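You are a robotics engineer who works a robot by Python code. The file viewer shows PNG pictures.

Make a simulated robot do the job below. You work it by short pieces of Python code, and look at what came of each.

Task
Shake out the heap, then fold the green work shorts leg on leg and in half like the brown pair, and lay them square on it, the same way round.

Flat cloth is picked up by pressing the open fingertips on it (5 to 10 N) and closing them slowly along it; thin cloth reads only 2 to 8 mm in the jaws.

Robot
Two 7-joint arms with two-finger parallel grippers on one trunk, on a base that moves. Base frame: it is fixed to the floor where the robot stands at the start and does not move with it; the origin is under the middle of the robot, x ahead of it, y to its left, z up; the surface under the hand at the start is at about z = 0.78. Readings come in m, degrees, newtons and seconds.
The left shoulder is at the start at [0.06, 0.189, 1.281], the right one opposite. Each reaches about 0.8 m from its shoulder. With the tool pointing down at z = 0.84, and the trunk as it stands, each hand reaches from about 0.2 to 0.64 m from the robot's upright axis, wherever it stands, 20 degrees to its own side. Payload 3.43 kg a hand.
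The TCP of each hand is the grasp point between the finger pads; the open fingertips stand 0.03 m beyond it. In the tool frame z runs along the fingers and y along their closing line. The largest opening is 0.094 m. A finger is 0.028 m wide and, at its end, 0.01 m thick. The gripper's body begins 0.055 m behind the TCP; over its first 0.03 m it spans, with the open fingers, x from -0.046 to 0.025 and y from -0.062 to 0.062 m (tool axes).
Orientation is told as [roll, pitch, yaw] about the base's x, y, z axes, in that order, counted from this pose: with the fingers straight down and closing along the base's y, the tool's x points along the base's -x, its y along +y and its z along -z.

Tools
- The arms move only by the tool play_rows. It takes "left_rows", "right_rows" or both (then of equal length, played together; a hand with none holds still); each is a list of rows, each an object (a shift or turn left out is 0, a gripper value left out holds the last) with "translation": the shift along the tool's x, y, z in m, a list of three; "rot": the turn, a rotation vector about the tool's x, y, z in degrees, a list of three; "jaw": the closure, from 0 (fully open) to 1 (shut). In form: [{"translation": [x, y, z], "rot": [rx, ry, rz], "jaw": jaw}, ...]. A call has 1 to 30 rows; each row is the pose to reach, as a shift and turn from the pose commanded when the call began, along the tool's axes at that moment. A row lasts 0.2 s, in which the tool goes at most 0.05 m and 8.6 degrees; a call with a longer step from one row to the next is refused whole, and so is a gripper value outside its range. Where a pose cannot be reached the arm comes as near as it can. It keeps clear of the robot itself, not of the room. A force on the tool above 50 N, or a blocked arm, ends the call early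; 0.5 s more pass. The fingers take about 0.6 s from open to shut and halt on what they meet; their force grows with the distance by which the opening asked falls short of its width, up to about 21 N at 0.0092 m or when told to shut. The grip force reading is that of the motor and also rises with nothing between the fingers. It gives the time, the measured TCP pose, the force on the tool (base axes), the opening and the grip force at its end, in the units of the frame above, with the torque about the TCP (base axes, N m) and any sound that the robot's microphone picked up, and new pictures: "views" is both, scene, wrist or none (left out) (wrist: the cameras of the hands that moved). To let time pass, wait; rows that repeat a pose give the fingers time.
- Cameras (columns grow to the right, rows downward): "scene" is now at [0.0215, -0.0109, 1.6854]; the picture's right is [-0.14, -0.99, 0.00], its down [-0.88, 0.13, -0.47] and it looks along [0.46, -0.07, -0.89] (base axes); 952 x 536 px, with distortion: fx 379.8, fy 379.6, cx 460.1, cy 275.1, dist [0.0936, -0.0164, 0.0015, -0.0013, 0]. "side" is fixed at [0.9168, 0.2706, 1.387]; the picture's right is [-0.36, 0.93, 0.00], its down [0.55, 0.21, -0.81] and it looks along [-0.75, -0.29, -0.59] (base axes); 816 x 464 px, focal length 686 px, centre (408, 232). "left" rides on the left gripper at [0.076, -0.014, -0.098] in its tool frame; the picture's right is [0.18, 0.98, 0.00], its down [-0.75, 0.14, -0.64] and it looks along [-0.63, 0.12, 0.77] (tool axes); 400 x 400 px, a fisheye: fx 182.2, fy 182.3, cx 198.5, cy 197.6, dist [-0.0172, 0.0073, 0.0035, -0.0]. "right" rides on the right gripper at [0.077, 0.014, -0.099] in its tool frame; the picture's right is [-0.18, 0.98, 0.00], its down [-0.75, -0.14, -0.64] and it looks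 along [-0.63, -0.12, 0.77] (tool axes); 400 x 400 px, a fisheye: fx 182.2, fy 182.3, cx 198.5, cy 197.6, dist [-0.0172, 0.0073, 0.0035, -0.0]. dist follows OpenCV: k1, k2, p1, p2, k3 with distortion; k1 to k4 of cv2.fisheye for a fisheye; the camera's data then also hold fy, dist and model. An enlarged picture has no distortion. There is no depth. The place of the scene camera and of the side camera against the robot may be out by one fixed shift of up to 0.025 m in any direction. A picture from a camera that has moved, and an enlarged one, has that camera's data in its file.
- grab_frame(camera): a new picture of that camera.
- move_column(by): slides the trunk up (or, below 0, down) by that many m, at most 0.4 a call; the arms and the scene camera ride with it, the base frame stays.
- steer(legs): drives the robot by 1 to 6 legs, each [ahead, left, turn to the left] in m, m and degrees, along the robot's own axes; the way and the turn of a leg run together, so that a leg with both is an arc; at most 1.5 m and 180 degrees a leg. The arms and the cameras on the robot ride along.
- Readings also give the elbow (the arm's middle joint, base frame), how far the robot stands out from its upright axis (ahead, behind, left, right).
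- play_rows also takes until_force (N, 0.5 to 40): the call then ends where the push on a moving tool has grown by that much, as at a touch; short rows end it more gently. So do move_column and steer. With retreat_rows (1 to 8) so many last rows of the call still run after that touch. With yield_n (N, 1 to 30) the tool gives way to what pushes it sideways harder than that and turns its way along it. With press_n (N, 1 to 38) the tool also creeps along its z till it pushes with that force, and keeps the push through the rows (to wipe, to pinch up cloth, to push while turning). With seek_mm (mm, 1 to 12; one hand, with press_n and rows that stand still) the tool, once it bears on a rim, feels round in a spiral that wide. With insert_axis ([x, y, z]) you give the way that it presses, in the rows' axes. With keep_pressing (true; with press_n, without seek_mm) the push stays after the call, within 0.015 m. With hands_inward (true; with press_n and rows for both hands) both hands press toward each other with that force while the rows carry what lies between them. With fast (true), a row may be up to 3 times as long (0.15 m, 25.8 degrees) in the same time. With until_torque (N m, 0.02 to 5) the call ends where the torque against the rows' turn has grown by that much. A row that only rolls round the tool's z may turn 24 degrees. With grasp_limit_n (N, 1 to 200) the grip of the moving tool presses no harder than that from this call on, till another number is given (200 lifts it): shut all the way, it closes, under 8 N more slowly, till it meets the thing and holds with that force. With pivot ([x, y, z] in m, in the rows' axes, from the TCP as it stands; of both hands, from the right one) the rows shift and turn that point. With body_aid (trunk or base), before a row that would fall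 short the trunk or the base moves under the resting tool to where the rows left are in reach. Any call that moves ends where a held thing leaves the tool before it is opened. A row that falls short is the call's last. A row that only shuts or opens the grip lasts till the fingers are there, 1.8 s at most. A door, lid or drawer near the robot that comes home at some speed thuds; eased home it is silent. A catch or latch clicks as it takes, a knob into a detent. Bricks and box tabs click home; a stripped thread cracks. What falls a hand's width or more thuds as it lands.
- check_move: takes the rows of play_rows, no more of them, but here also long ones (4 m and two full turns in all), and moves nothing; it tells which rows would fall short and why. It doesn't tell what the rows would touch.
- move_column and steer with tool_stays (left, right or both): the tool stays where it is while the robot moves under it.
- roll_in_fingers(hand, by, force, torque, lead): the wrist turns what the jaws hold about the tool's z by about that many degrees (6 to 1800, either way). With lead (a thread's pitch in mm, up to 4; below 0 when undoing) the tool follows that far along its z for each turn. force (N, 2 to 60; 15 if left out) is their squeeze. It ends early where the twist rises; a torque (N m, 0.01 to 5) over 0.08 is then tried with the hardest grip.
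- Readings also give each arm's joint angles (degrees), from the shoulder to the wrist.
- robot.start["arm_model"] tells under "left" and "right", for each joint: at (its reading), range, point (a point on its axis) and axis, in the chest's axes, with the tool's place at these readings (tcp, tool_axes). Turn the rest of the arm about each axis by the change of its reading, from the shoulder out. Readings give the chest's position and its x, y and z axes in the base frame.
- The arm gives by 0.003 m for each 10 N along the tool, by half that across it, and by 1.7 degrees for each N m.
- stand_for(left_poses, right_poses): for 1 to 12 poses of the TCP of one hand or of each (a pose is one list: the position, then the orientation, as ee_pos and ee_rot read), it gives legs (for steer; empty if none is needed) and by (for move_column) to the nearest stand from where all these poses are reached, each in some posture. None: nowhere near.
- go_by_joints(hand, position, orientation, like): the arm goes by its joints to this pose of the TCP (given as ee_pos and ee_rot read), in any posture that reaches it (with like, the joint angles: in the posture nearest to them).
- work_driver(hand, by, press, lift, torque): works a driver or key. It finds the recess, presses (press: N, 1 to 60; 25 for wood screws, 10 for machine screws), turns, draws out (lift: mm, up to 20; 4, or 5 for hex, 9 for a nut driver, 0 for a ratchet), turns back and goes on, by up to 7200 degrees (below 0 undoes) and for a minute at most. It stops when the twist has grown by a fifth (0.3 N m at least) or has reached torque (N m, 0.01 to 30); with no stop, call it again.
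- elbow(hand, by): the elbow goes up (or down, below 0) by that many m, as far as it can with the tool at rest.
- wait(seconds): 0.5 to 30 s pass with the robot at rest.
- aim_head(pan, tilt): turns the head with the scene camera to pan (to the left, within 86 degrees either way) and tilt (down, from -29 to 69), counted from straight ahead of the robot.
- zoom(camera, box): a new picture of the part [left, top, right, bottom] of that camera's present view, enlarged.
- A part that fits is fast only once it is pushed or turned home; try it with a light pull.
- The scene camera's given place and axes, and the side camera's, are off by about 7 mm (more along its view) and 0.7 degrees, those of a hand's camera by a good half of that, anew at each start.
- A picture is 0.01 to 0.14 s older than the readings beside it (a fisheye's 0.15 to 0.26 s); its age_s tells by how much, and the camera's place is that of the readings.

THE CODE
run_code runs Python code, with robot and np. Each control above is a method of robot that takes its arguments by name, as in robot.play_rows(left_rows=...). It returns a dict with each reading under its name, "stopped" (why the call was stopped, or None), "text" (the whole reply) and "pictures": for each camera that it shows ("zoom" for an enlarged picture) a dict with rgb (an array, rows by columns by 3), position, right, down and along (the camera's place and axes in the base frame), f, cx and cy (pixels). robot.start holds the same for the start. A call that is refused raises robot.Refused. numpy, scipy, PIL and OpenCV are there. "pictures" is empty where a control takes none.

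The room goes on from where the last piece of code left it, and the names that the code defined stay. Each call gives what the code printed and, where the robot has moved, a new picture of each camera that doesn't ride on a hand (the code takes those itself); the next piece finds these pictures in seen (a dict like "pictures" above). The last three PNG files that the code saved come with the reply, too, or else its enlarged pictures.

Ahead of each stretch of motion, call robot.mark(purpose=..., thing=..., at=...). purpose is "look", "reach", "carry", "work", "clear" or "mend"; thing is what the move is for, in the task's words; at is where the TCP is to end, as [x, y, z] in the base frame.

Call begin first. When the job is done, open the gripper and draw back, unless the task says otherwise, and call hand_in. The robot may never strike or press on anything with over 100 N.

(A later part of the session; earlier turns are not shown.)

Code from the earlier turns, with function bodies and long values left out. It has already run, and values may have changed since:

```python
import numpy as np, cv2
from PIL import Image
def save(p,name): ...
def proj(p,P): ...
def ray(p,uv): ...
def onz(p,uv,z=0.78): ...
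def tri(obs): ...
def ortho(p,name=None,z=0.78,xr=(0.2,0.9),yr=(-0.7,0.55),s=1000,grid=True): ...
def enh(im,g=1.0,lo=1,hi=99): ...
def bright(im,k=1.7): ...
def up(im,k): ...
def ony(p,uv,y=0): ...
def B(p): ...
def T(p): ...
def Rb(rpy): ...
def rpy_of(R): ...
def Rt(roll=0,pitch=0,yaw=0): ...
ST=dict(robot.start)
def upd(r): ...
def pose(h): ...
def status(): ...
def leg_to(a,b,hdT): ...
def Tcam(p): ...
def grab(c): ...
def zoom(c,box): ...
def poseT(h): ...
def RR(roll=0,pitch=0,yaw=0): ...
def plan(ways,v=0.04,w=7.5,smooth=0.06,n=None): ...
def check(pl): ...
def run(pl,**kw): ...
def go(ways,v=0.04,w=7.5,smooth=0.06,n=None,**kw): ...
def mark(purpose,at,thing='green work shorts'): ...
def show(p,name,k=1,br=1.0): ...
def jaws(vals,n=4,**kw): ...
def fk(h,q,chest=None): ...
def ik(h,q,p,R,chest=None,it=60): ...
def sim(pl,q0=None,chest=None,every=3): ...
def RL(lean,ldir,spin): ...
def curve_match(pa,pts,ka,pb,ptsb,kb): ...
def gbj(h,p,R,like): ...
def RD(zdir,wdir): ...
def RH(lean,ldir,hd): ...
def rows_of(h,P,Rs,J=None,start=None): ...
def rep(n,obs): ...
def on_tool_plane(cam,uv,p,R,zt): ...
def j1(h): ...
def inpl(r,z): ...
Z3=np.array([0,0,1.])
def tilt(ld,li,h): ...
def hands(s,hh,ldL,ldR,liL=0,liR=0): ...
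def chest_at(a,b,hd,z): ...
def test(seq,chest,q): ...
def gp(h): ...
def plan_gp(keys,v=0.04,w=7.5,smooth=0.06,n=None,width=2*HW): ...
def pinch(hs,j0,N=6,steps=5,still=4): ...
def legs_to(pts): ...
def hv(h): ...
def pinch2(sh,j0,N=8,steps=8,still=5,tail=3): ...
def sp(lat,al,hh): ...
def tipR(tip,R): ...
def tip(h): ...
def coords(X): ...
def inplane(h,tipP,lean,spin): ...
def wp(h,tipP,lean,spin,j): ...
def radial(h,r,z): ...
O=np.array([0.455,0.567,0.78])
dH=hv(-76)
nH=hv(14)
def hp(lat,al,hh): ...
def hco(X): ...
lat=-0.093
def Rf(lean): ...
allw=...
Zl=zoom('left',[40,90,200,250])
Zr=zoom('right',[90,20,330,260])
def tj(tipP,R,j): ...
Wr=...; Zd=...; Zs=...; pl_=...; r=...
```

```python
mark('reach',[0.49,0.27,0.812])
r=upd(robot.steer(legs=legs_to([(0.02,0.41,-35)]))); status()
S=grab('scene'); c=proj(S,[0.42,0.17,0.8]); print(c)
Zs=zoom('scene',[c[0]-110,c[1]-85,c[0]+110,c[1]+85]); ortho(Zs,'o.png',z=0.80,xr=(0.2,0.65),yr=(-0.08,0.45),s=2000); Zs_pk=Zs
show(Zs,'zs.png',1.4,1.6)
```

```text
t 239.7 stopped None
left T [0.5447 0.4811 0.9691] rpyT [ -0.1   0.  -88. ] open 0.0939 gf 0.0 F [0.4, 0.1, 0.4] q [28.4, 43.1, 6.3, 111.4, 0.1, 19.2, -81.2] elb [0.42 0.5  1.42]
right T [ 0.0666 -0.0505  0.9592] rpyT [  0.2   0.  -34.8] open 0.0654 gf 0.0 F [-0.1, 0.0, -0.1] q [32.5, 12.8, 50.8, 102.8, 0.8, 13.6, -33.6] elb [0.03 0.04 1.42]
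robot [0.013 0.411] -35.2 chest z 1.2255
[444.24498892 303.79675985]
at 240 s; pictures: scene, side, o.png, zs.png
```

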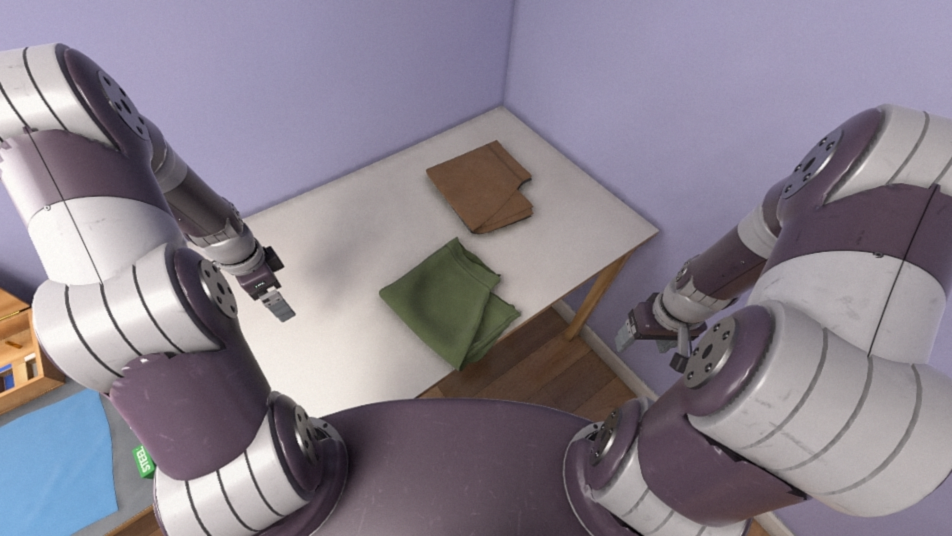

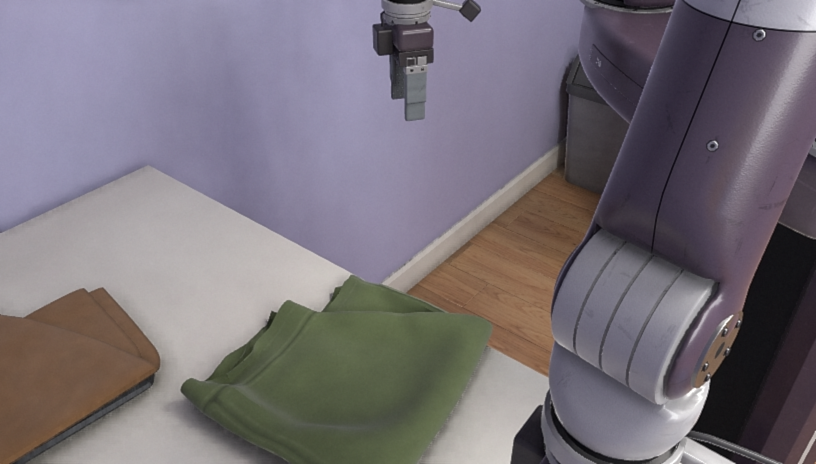

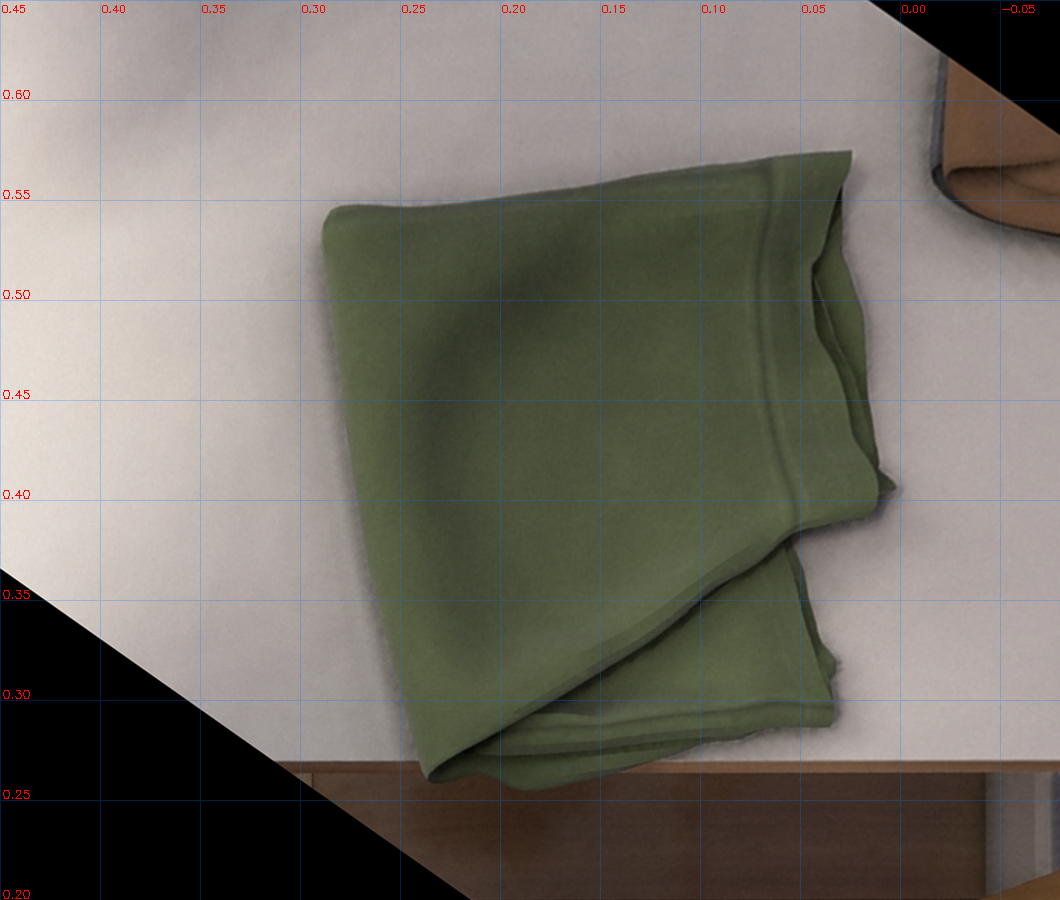

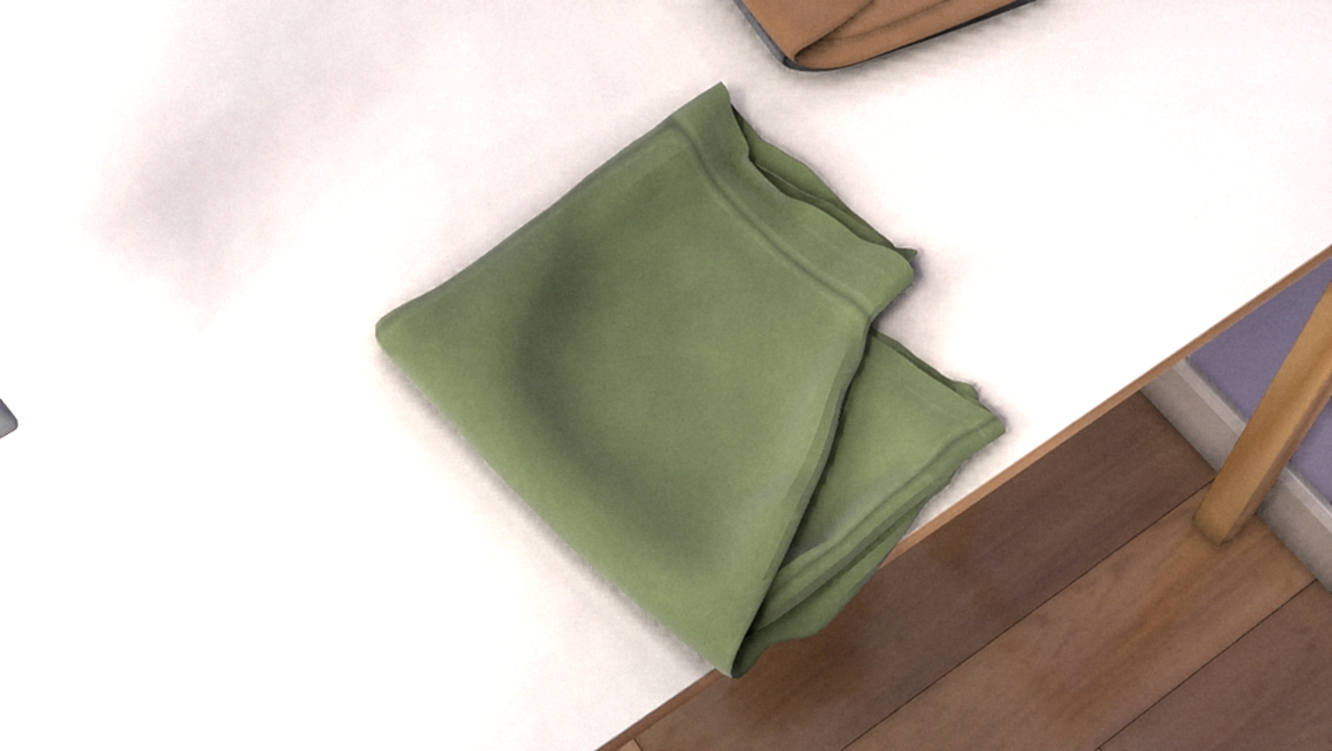

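```python
status()
import inspect
P=grab('scene'); S=grab('side')
show(P,'sc.png'); show(S,'sd.png')
```

```text
t 239.7 stopped None
left T [0.5447 0.4811 0.9691] rpyT [ -0.1   0.  -88. ] open 0.0939 gf 0.0 F [0.4, 0.1, 0.4] q [28.4, 43.1, 6.3, 111.4, 0.1, 19.2, -81.2] elb [0.42 0.5  1.42]
right T [ 0.0666 -0.0505  0.9592] rpyT [  0.2   0.  -34.8] open 0.0654 gf 0.0 F [-0.1, 0.0, -0.1] q [32.5, 12.8, 50.8, 102.8, 0.8, 13.6, -33.6] elb [0.03 0.04 1.42]
robot [0.013 0.411] -35.2 chest z 1.2255
at 240 s; pictures: sc.png, sd.png
```

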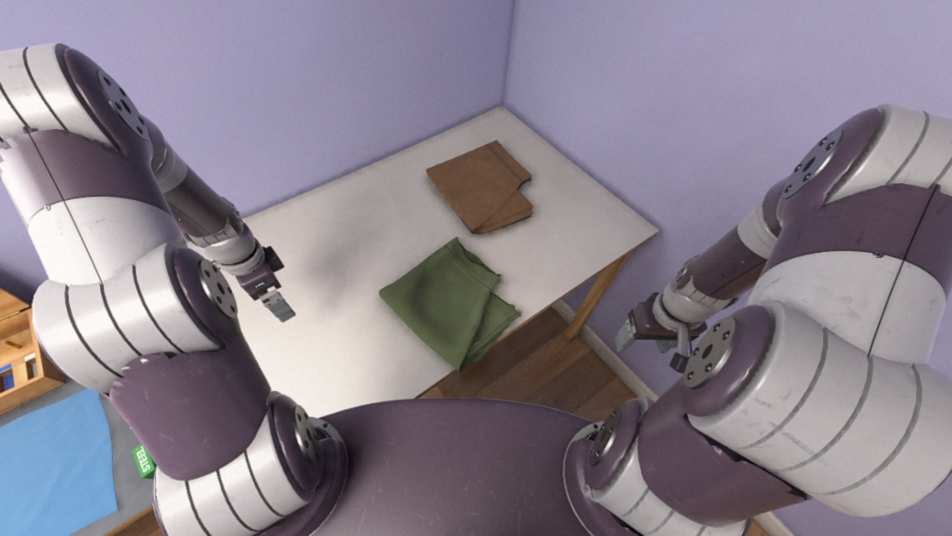

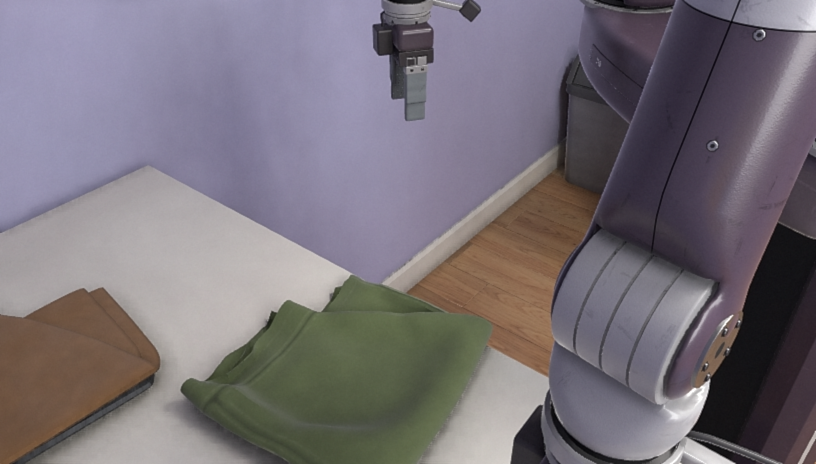

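```python
Z=zoom('scene',[340,110,600,390])
show(Z,'z.png')
im=ortho(Z,'o.png',z=0.80,xr=(0.22,0.90),yr=(-0.36,0.36),s=1400)
ZS=zoom('side',[0,230,560,464]); show(ZS,'zs.png')
```

```text
at 240 s; pictures: z.png, o.png, zs.png
```

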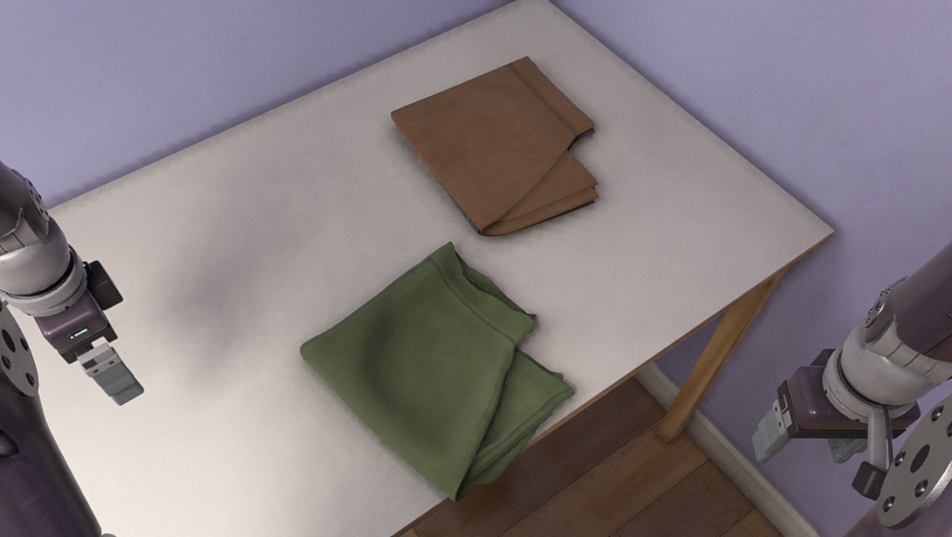

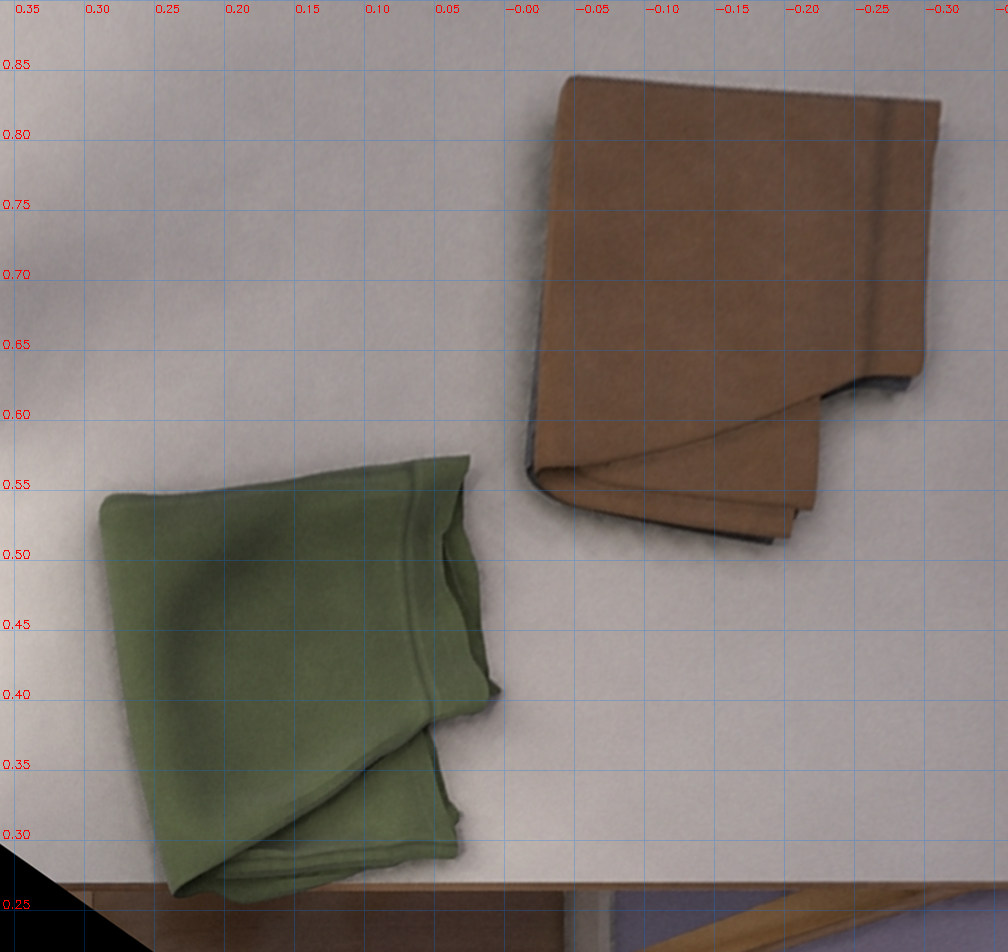

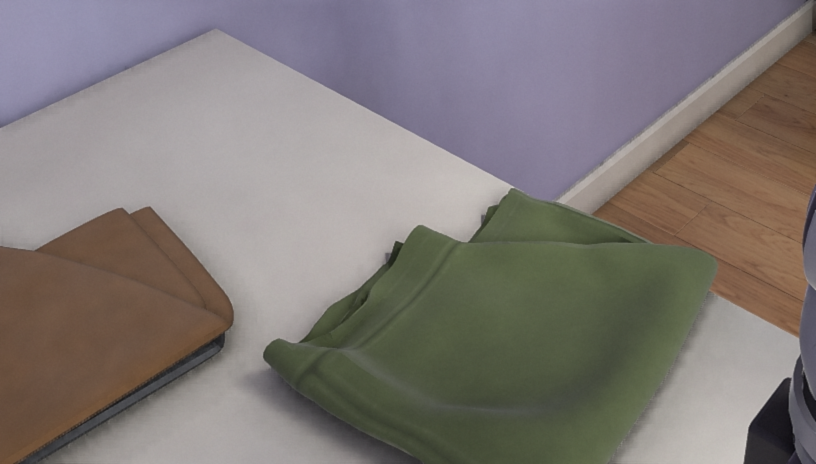

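```python
u=hv(-80)
EL=np.array([0.492,0.283,0.78]); ER=np.array([0.312,0.252,0.78])
OP=0.078; JO=1-OP/0.094
def pose_in(I,tilt,op,hd=10):
    """TCP for the inner fingertip's inner corner at I"""
    R=RL(tilt,hd-90,hd); return I-0.03*R[:,2]+op/2*R[:,1],R
pL,RLf=pose_in(EL+0.05*u+Z3*0.062,8,OP); pR,RRt=pose_in(ER+0.05*u+Z3*0.062,8,OP)
print(pL,pR)
ways={'left':[(pL+[0.005,0.03,0.05],RL(6,-80,-5),JO),(pL,RLf,JO)],'right':[(pR+[-0.03,-0.035,0.06],RL(6,-80,5),JO),(pR,RRt,JO)]}
pl=plan(ways,v=0.042); print(len(pl['left'][0]))
q=sim(pl); r=check(pl); print(r['text'][:600])
for tl in (22,30):
    for h,E in(('left',EL),('right',ER)):
        p,R=pose_in(E+0.05*u+Z3*0.012,tl,0.02); qq,e=ik(h,q[h],p,R); print(tl,h,qq.round(),round(e,4))
        p=p+Z3*0.28; qq,e=ik(h,qq,p,R); print('  up',h,qq.round(),round(e,4))
```

```text
[0.49325102 0.2759051  0.86628029] [0.31325102 0.2449051  0.86628029]
15
left 0 [ 27.  44.   6. 111.   1.  19. -77.] err 0.000 dq 4 elb [0.42 0.49 1.42]
left 3 [ 21.  45.   7. 111.   7.  17. -56.] err 0.000 dq 7 elb [0.42 0.46 1.41]
left 6 [ 15.  48.   7. 110.  14.  15. -35.] err 0.000 dq 7 elb [0.42 0.43 1.4 ]
left 9 [  9.  50.   7. 109.  21.  13. -15.] err 0.000 dq 7 elb [0.42 0.4  1.38]
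left 12 [  2.  56.   6. 105.  31.  10.   2.] err 0.000 dq 6 elb [0.41 0.37 1.36]
left 14 [ 0. 60. 10. 99. 44.  8.  2.] err 0.000 dq 5 elb [0.42 0.35 1.33]
right 0 [ 30.  12.  51. 104.   0.  12. -32.] err 0.000 dq 3 elb [0.04 0.04 1.42]
right 3 [ 11.   9.  57. 106.  -9.   7. -14.] err 0.000 dq 7 elb [0.08 0.09 1.42]
right 6 [ -9.   4.  66.  99. -18.  10.   4.] err 0.000 dq 7 elb [0.11 0.14 1.41]
right 9 [-27.   8.  67.  90. -19.  14.  13.] err 0.000 dq 5 elb [0.14 0.19 1.39]
right 12 [-40.  20.  65.  76. -21.  19.  17.] err 0.000 dq 6 elb [0.17 0.23 1.35]
right 14 [-44.  31.  64.  66. -24.  20.  21.] err 0.000 dq 4 elb [0.19 0.25 1.31]
every row is in reach
every row is in reach
22 left [  3.  47.  59.  58.  87.  16. -42.] 0.0
  up left [  3.  22.  13. 108.  38.  27.   9.] 0.0
22 right [-48.  41.  73.  46. -49.  30.  48.] 0.0
  up right [-48.  -4.  59.  79. -29.  51.  22.] 0.0001
30 left [  6.  44.  72.  47.  97.  23. -54.] 0.0
  up left [  6.   9.  36.  99.  57.  28. -11.] 0.0
30 right [-53.  45.  74.  41. -54.  38.  56.] 0.0
  up right [-53.  -2.  60.  78. -37.  55.  32.] 0.0
at 240 s; pictures: scene, side
```

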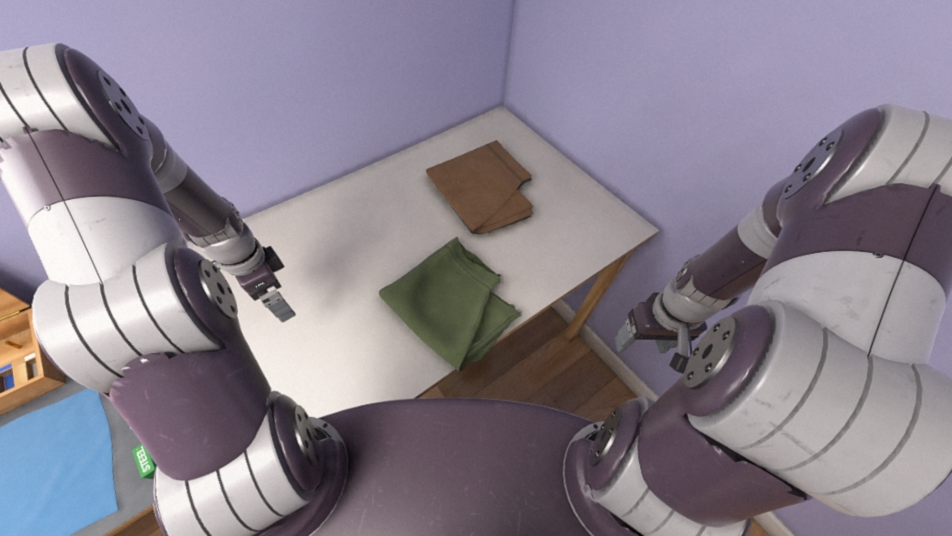

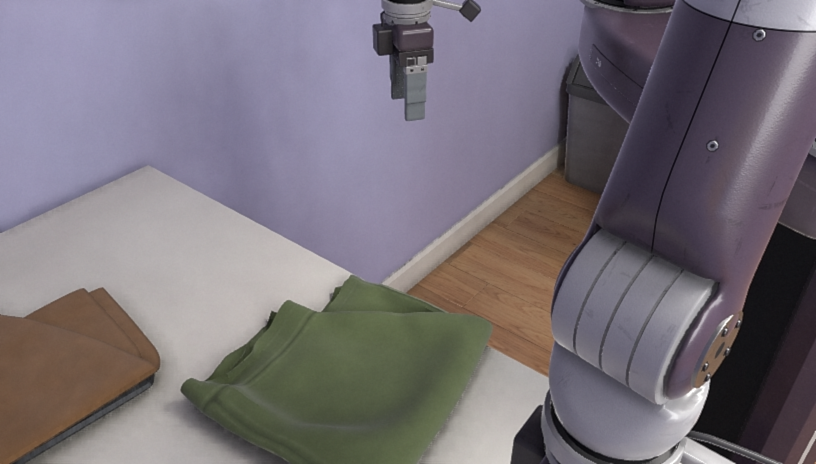

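```python
mark('reach',pose_in(EL+0.05*u+Z3*0.012,8,OP)[0])
r=run(pl); status()
CL=grab('left'); CR=grab('right')
oL=ortho(CL,None,z=0.795,xr=(0.22,0.60),yr=(0.10,0.40),s=1600); oR=ortho(CR,None,z=0.795,xr=(0.22,0.60),yr=(0.10,0.40),s=1600)
def foot(im,h,xr,yr,s,op=None):
    p,R=poseT(h); op=op or ST[h+'_opening'] 
    for sg in(1,-1):
        c=np.array([p+R@np.array([sx*0.014,sg*(op/2+dy),0.03]) for sx,dy in((1,0),(1,0.01),(-1,0.01),(-1,0))])
        cv2.polylines(im,[np.stack([(yr[1]-c[:,1])*s,(xr[1]-c[:,0])*s],1).round().astype(np.int32)],True,(255,0,0),1)
    return im
print([k for k in ST if 'left' in k])
oL=foot(bright(oL,1.4).copy(),'left',(0.22,0.6),(0.1,0.4),1600,OP); oR=foot(bright(oR,1.4).copy(),'right',(0.22,0.6),(0.1,0.4),1600,OP)
Image.fromarray(np.hstack([oL,oR])).save('o.png')
Image.fromarray(up(bright(np.hstack([CL['rgb'],CR['rgb']]),1.4),2)).save('w.png')
```

```text
["left joints allow a turn about the tool's z of: [200.0, -180.0]", "right joints allow a turn about the tool's z of: [160.0, -230.0]", 'stops so far: 1']
t 243.2 stopped None
left T [0.4938 0.2769 0.8659] rpyT [-8.1  0.1 10. ] open 0.078 gf 0.1 F [-0.6, -0.7, 0.7] q [0.1, 58.0, 13.3, 97.2, 45.1, 8.1, 0.6] elb [0.41 0.36 1.33]
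right T [0.313  0.2458 0.8665] rpyT [-8.   0.2  9.9] open 0.0786 gf 0.1 F [-0.1, -0.1, -0.3] q [-44.2, 30.6, 64.0, 66.7, -23.7, 20.3, 21.5] elb [0.19 0.25 1.31]
robot [0.013 0.411] -35.2 chest z 1.2256
['left_ee_pos', 'left_ee_rot', 'left_ft_force', 'left_wrist_torque', 'left_opening', 'left_gripper_force', 'left_joint angles', 'left_elbow', 'trunk travel left (down, up)', 'left_mean force', "left joints allow a turn about the tool's z of"]
at 243 s; pictures: scene, side, o.png, w.png
```

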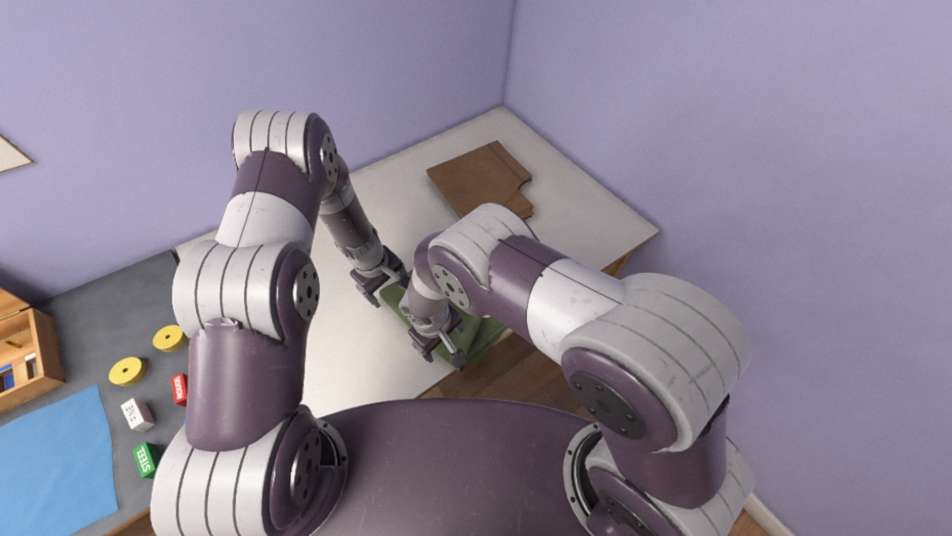

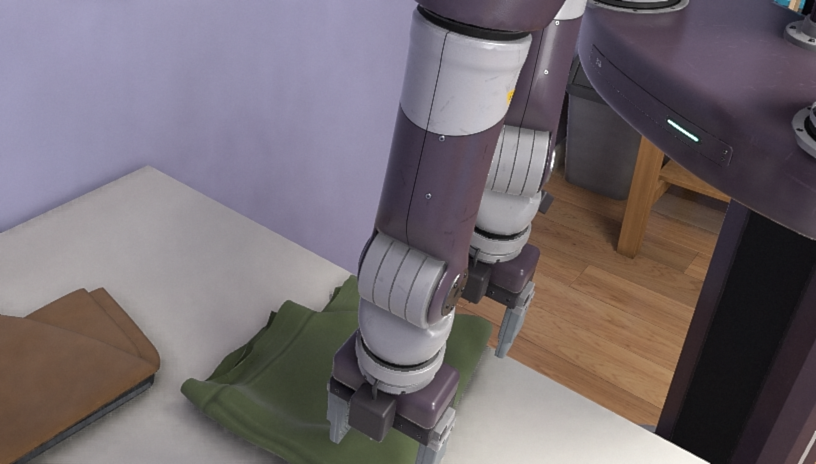

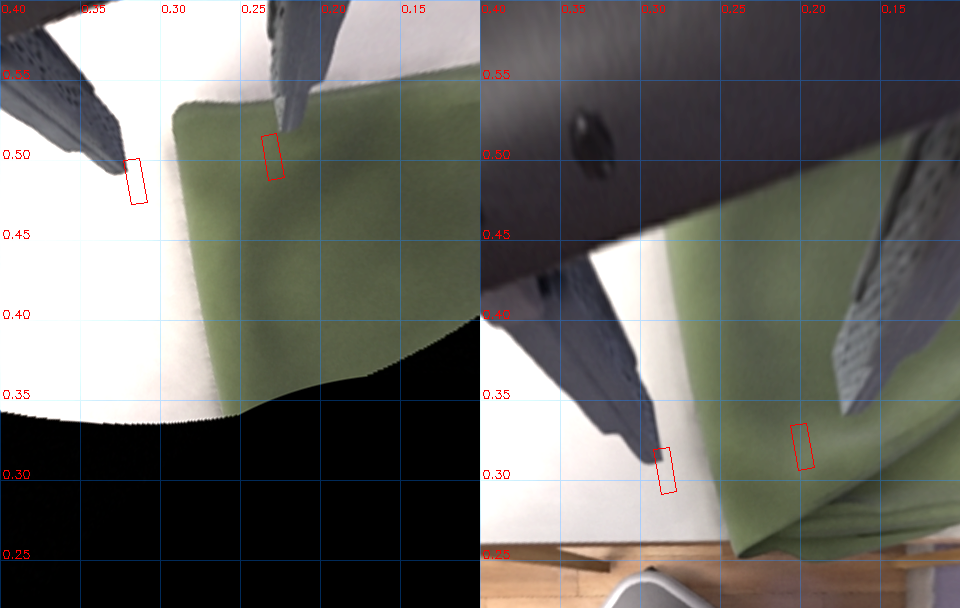

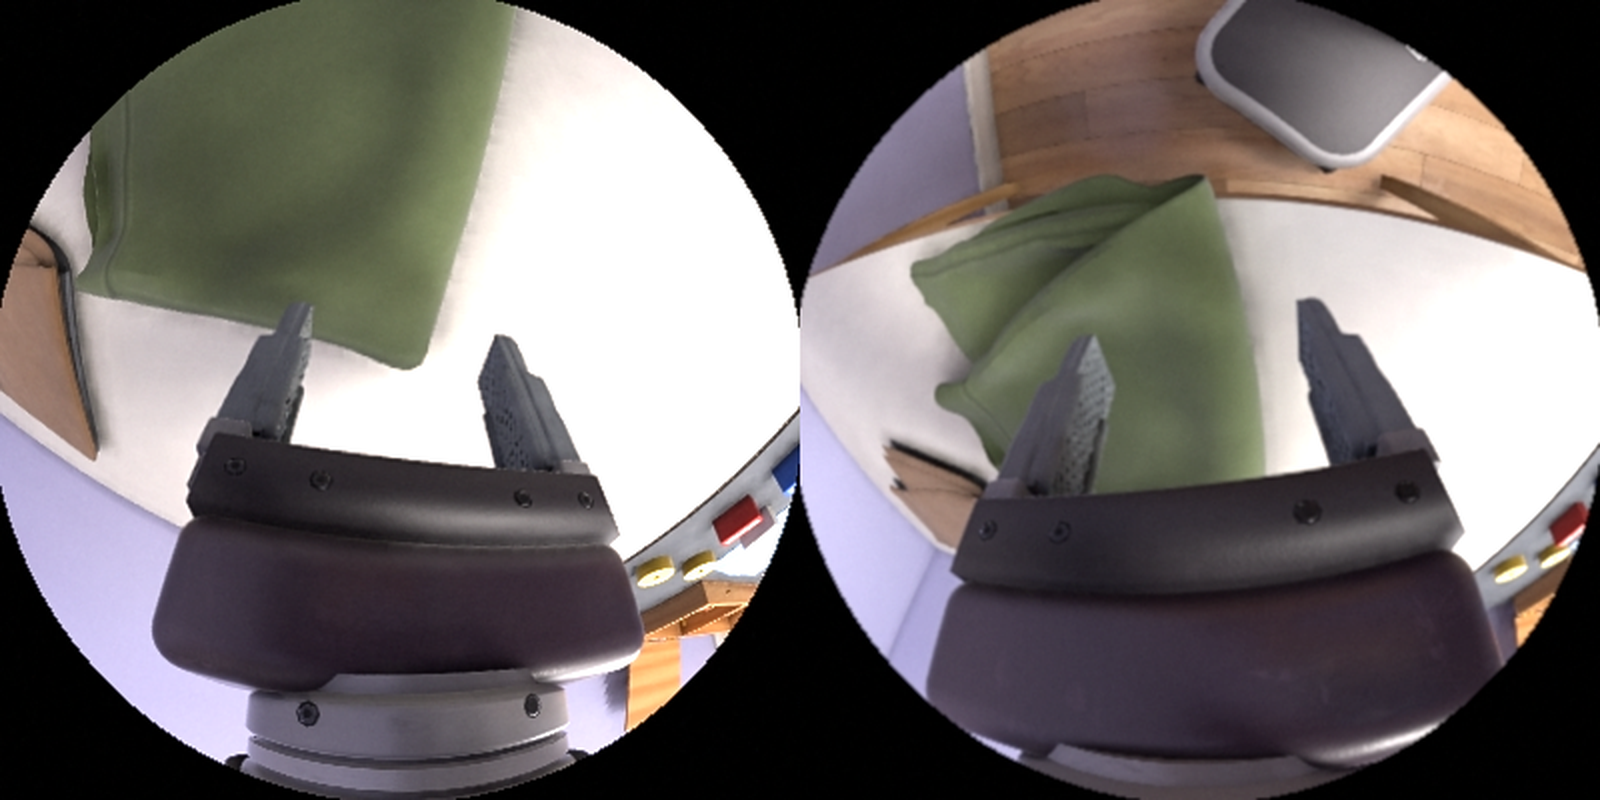

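```python
F0={h:np.array(ST[h+'_ft_force']) for h in('left','right')}; M0={h:np.array(ST[h+'_wrist_torque']) for h in('left','right')}
pL,RLf=pose_in(EL+[-0.003,0.001,0]+0.05*u+Z3*0.022,8,OP); pR,RRt=pose_in(ER+[0.002,0,0]+0.05*u+Z3*0.022,8,OP)
r=go({'left':[(pL,RLf,None)],'right':[(pR,RRt,None)]},v=0.02); status()
r=upd(robot.play_rows(left_rows=[{'jaw':JO}]*6,right_rows=[{'jaw':JO}]*6,press_n=8)); status()
def tips(h):
    p,R=poseT(h); op=ST[h+'_opening']
    return p+0.03*R[:,2]-op/2*R[:,1], p+0.03*R[:,2]+(op/2+0.01)*R[:,1]
for h in('left','right'):
    p,R=poseT(h); F=T(np.array(ST[h+'_ft_force'])-F0[h]); M=T(np.array(ST[h+'_wrist_torque'])-M0[h])
    Ft=R.T@F; Mt=R.T@M
    print(h,'tips',[x.round(4) for x in tips(h)],'Ft',Ft.round(1),'Mt',Mt.round(3),'y of force',((Mt[0]+0.03*Ft[1])/Ft[2]).round(3))
CL=grab('left'); CR=grab('right')
Image.fromarray(up(bright(np.hstack([CL['rgb'],CR['rgb']]),1.4),2)).save('w.png')
```

```text
["left joints allow a turn about the tool's z of: [200.0, -200.0]", "right joints allow a turn about the tool's z of: [160.0, -250.0]", 'stops so far: 1']
t 244.6 stopped None
left T [0.4904 0.2767 0.8264] rpyT [-7.8 -0.1 10.2] open 0.078 gf 0.0 F [-0.6, -0.6, 1.1] q [-0.4, 61.2, 20.5, 88.5, 52.0, 6.7, -5.7] elb [0.42 0.35 1.29]
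right T [0.3161 0.245  0.8266] rpyT [-7.9  0.1  9.8] open 0.0786 gf 0.1 F [-0.1, -0.3, -0.2] q [-44.0, 39.1, 64.0, 59.9, -25.9, 18.5, 23.6] elb [0.2  0.26 1.28]
robot [0.013 0.411] -35.2 chest z 1.2256
t 246.1 stopped None
left T [0.4904 0.2754 0.8174] rpyT [-7.9  0.  10.2] open 0.078 gf 0.0 F [0.4, -0.3, 1.2] q [-0.5, 62.4, 21.6, 86.1, 52.9, 6.9, -6.5] elb [0.42 0.35 1.28]
right T [0.3165 0.2431 0.814 ] rpyT [-7.6 -0.1  9.9] open 0.078 gf 0.0 F [-0.9, -0.6, 7.9] q [-43.5, 42.0, 63.6, 58.1, -26.0, 17.7, 23.3] elb [0.2  0.25 1.27]
robot [0.013 0.411] -35.2 chest z 1.2257
left tips [array([0.498 , 0.2333, 0.793 ]), array([0.4825, 0.3191, 0.7809])] Ft [-0.9  0.5 -0.6] Mt [0.067 0.123 0.003] y of force -0.143
right tips [array([0.3239, 0.2011, 0.7894]), array([0.3089, 0.287 , 0.7778])] Ft [ 0.7 -1.7 -8. ] Mt [-0.269  0.028 -0.003] y of force 0.04
at 246 s; pictures: scene, side, w.png
```

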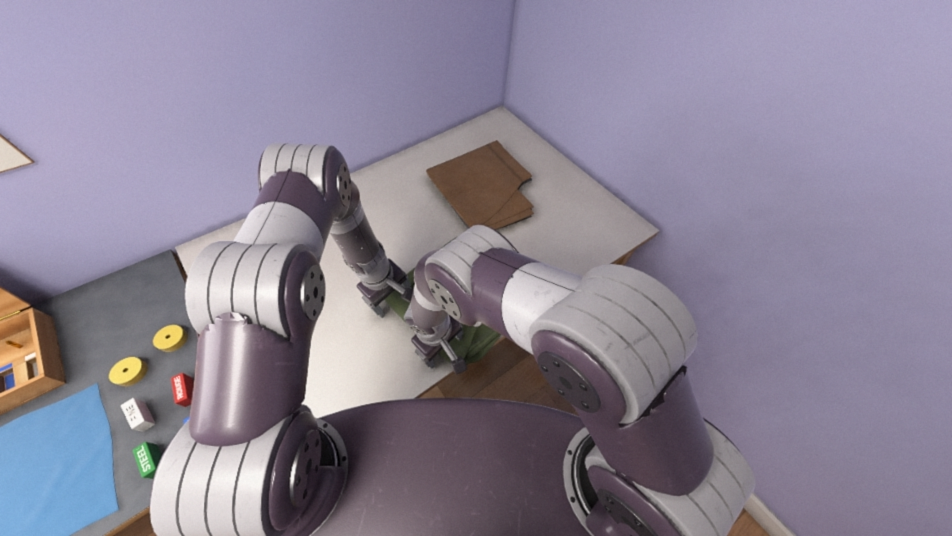

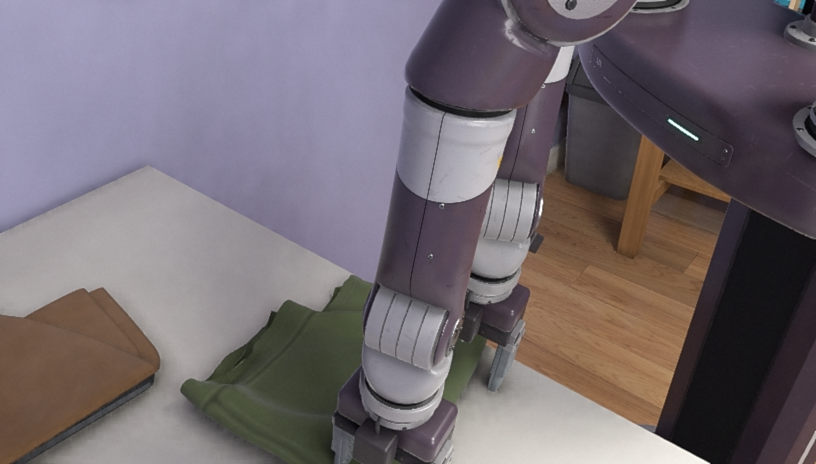

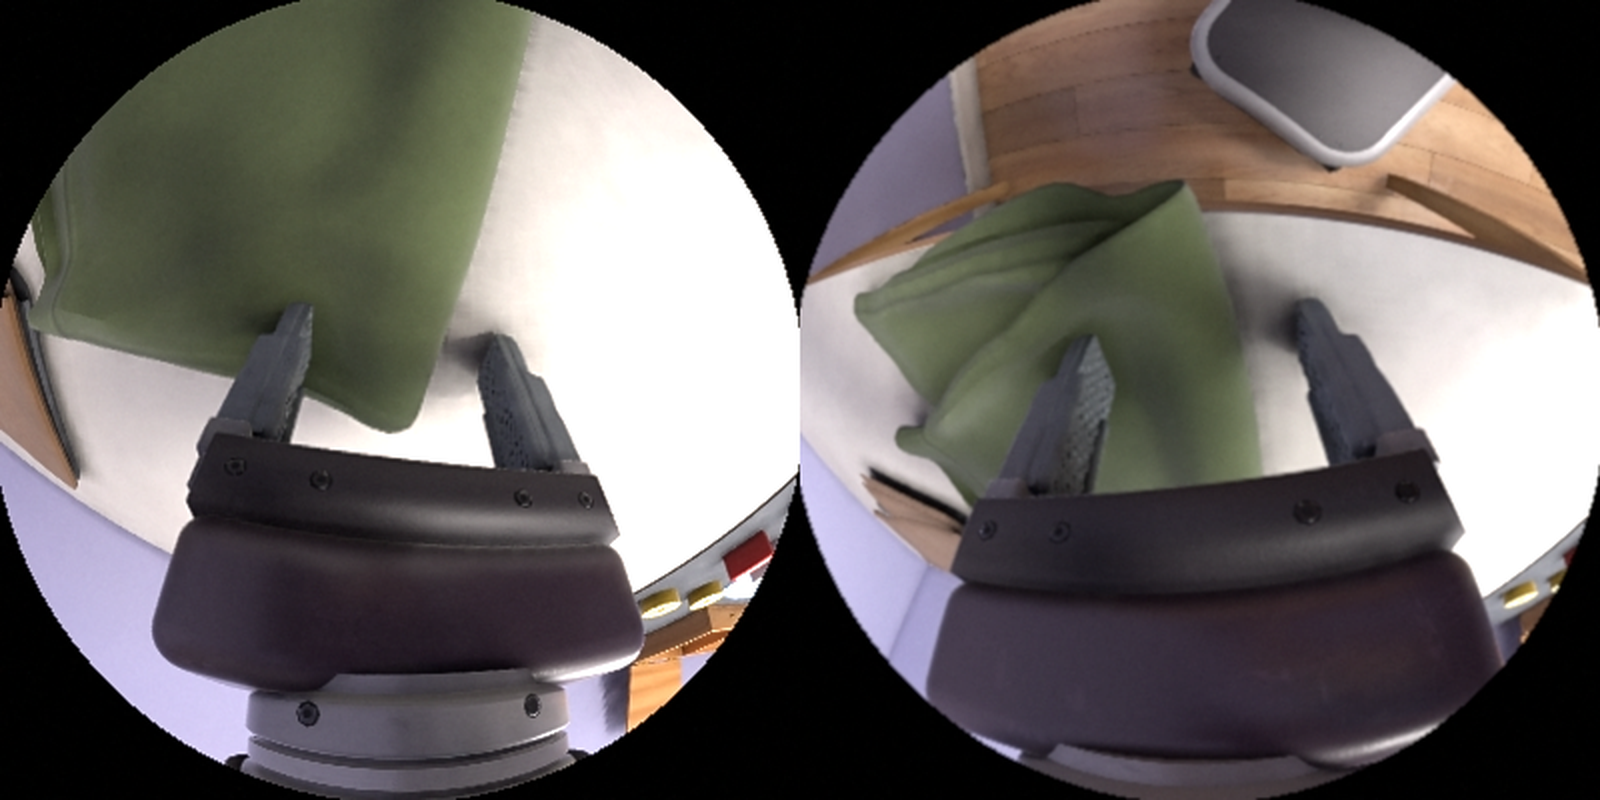

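```python
rows={}
for h in('left','right'):
    I,O=tips(h); Ps=[];Rs=[]
    for t in (6.7,5.3,4,4,4,4,4):
        R=RL(t,-80,10); Ps.append(O-0.03*R[:,2]-(OP/2+0.01)*R[:,1]); Rs.append(R)
    rows[h+'_rows']=rows_of(h,np.array(Ps),np.array(Rs),[JO]*7)
print(rows['left_rows'][-1],rows['right_rows'][-1])
r=upd(robot.play_rows(**rows,press_n=9)); status()
def split():
  for h in('left','right'):
    p,R=poseT(h); F=T(np.array(ST[h+'_ft_force'])-F0[h]); M=T(np.array(ST[h+'_wrist_torque'])-M0[h])
    Ft=R.T@F; Mt=R.T@M
    print(h,'tips',[x.round(4) for x in tips(h)],'Ft',Ft.round(1),'Mt',Mt.round(3),'y of force',((Mt[0]+0.03*Ft[1])/Ft[2]).round(3))
split()
CL=grab('left'); CR=grab('right')
Image.fromarray(up(bright(np.hstack([CL['rgb'],CR['rgb']]),1.4),2)).save('w.png')
```

```text
{'translation': [0.00016332040381306684, -0.0019267060399946062, 0.0034021816992129733], 'rot': [-3.8999960393610467, 0.020736110797537812, 0.19896095440585512], 'jaw': 0.17021276595744683} {'translation': [-0.00013985815658230696, -0.0017869290761004897, 0.003136115792477506], 'rot': [-3.6000854385182572, 0.08939712369369483, -0.10961170316048671], 'jaw': 0.17021276595744683}
t 247.7 stopped None
left T [0.4918 0.2722 0.8139] rpyT [-4.6 -0.1  9.6] open 0.0774 gf 0.0 F [0.3, 2.5, 8.6] q [-2.0, 75.0, -1.7, 96.8, 25.2, 7.1, 21.8] elb [0.42 0.34 1.28]
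right T [0.3173 0.2408 0.8123] rpyT [-5.  -0.2 10.1] open 0.078 gf 0.0 F [-0.5, 2.6, 7.7] q [-41.5, 43.9, 59.9, 61.1, -19.1, 15.4, 14.6] elb [0.21 0.25 1.27]
robot [0.013 0.411] -35.2 chest z 1.2255
left tips [array([0.4986, 0.2318, 0.7871]), array([0.4841, 0.3177, 0.7801])] Ft [-0.4  2.7 -8.1] Mt [0.363 0.202 0.033] y of force -0.054
right tips [array([0.3247, 0.2   , 0.7858]), array([0.3093, 0.2863, 0.7781])] Ft [ 0.7  1.9 -8.2] Mt [0.273 0.003 0.009] y of force -0.04
at 248 s; pictures: scene, side, w.png
```

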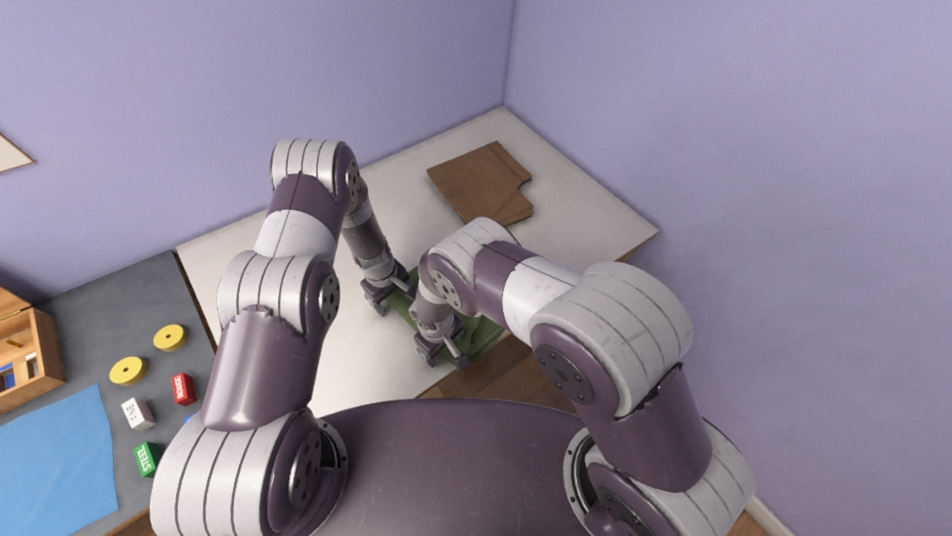

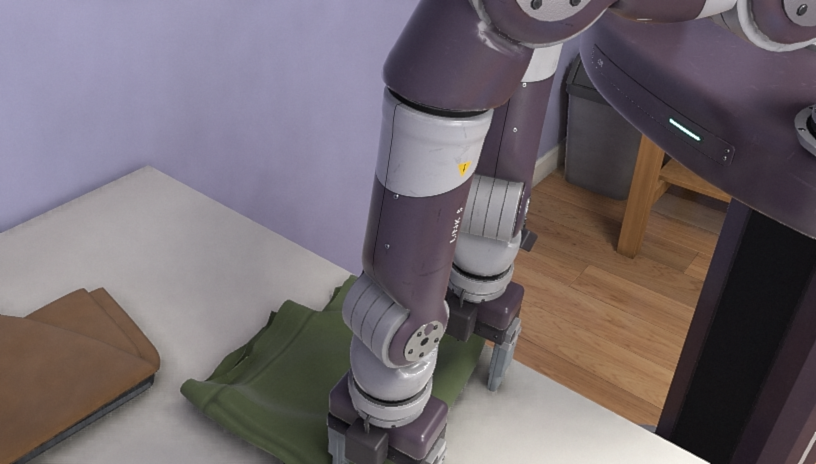

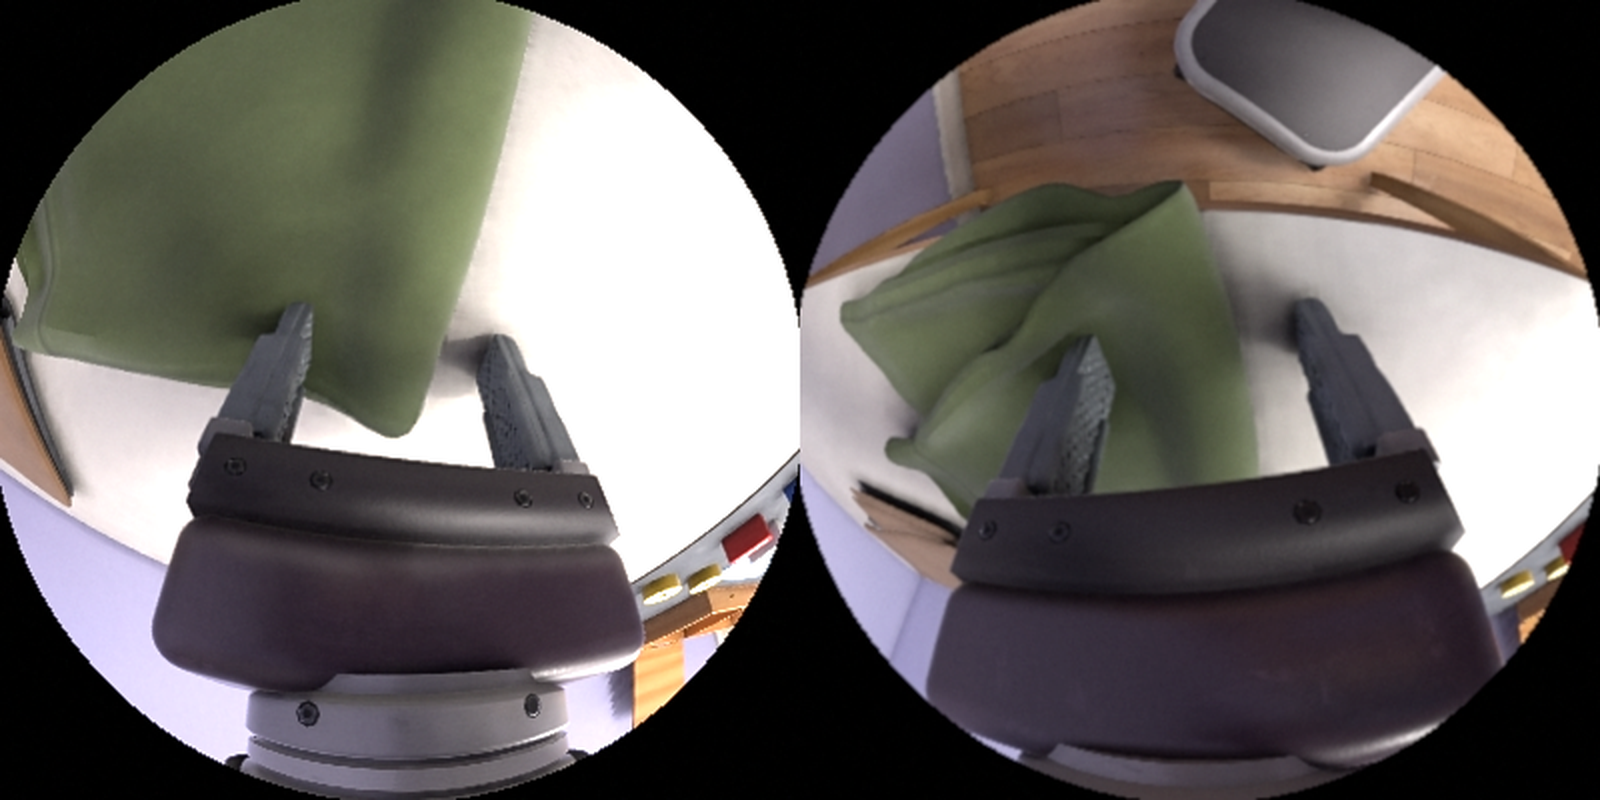

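```python
rows={}
for h in('left','right'):
    I,O=tips(h); Ps=[];Rs=[];Js=[]
    n=12
    for i in range(n+3):
        f=min(1,(i+1)/n); j=JO+(1-JO)*f; op=max(0.016,0.094*(1-j))
        t=min(12,np.degrees(np.arcsin(0.007/(op+0.01))))
        p,R=pose_in(I,t,op); Ps.append(p); Rs.append(R); Js.append(float(j))
    rows[h+'_rows']=rows_of(h,np.array(Ps),np.array(Rs),Js)
r=upd(robot.play_rows(**rows,press_n=8)); status(); split()
CL=grab('left'); CR=grab('right')
Image.fromarray(up(bright(np.hstack([CL['rgb'],CR['rgb']]),1.4),2)).save('w.png')
ZS=zoom('side',[160,240,560,464]); show(ZS,'zs.png')
```

```text
t 251.1 stopped None
left T [0.4945 0.2472 0.8154] rpyT [-11.5   0.2  10.1] open 0.0117 gf 20.7 F [-1.1, 1.9, 8.7] q [-2.1, 63.7, 22.0, 81.8, 62.6, 8.9, -14.3] elb [0.41 0.34 1.27]
right T [0.3231 0.2149 0.8134] rpyT [-11.3  -0.1  10.2] open 0.0162 gf 20.4 F [1.7, 0.9, 7.3] q [-40.8, 41.7, 66.4, 54.0, -34.7, 20.1, 28.4] elb [0.2  0.24 1.26]
robot [0.013 0.411] -35.2 chest z 1.2255
left tips [array([0.4964, 0.2357, 0.7872]), array([0.4927, 0.2566, 0.7828])] Ft [ 0.9  0.9 -8.3] Mt [ 0.032  0.087 -0.007] y of force -0.007
right tips [array([0.3256, 0.2013, 0.7856]), array([0.3211, 0.2266, 0.7804])] Ft [-1.7 -0.3 -7.7] Mt [ 0.061 -0.    -0.01 ] y of force -0.007
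at 251 s; pictures: scene, side, w.png, zs.png
```

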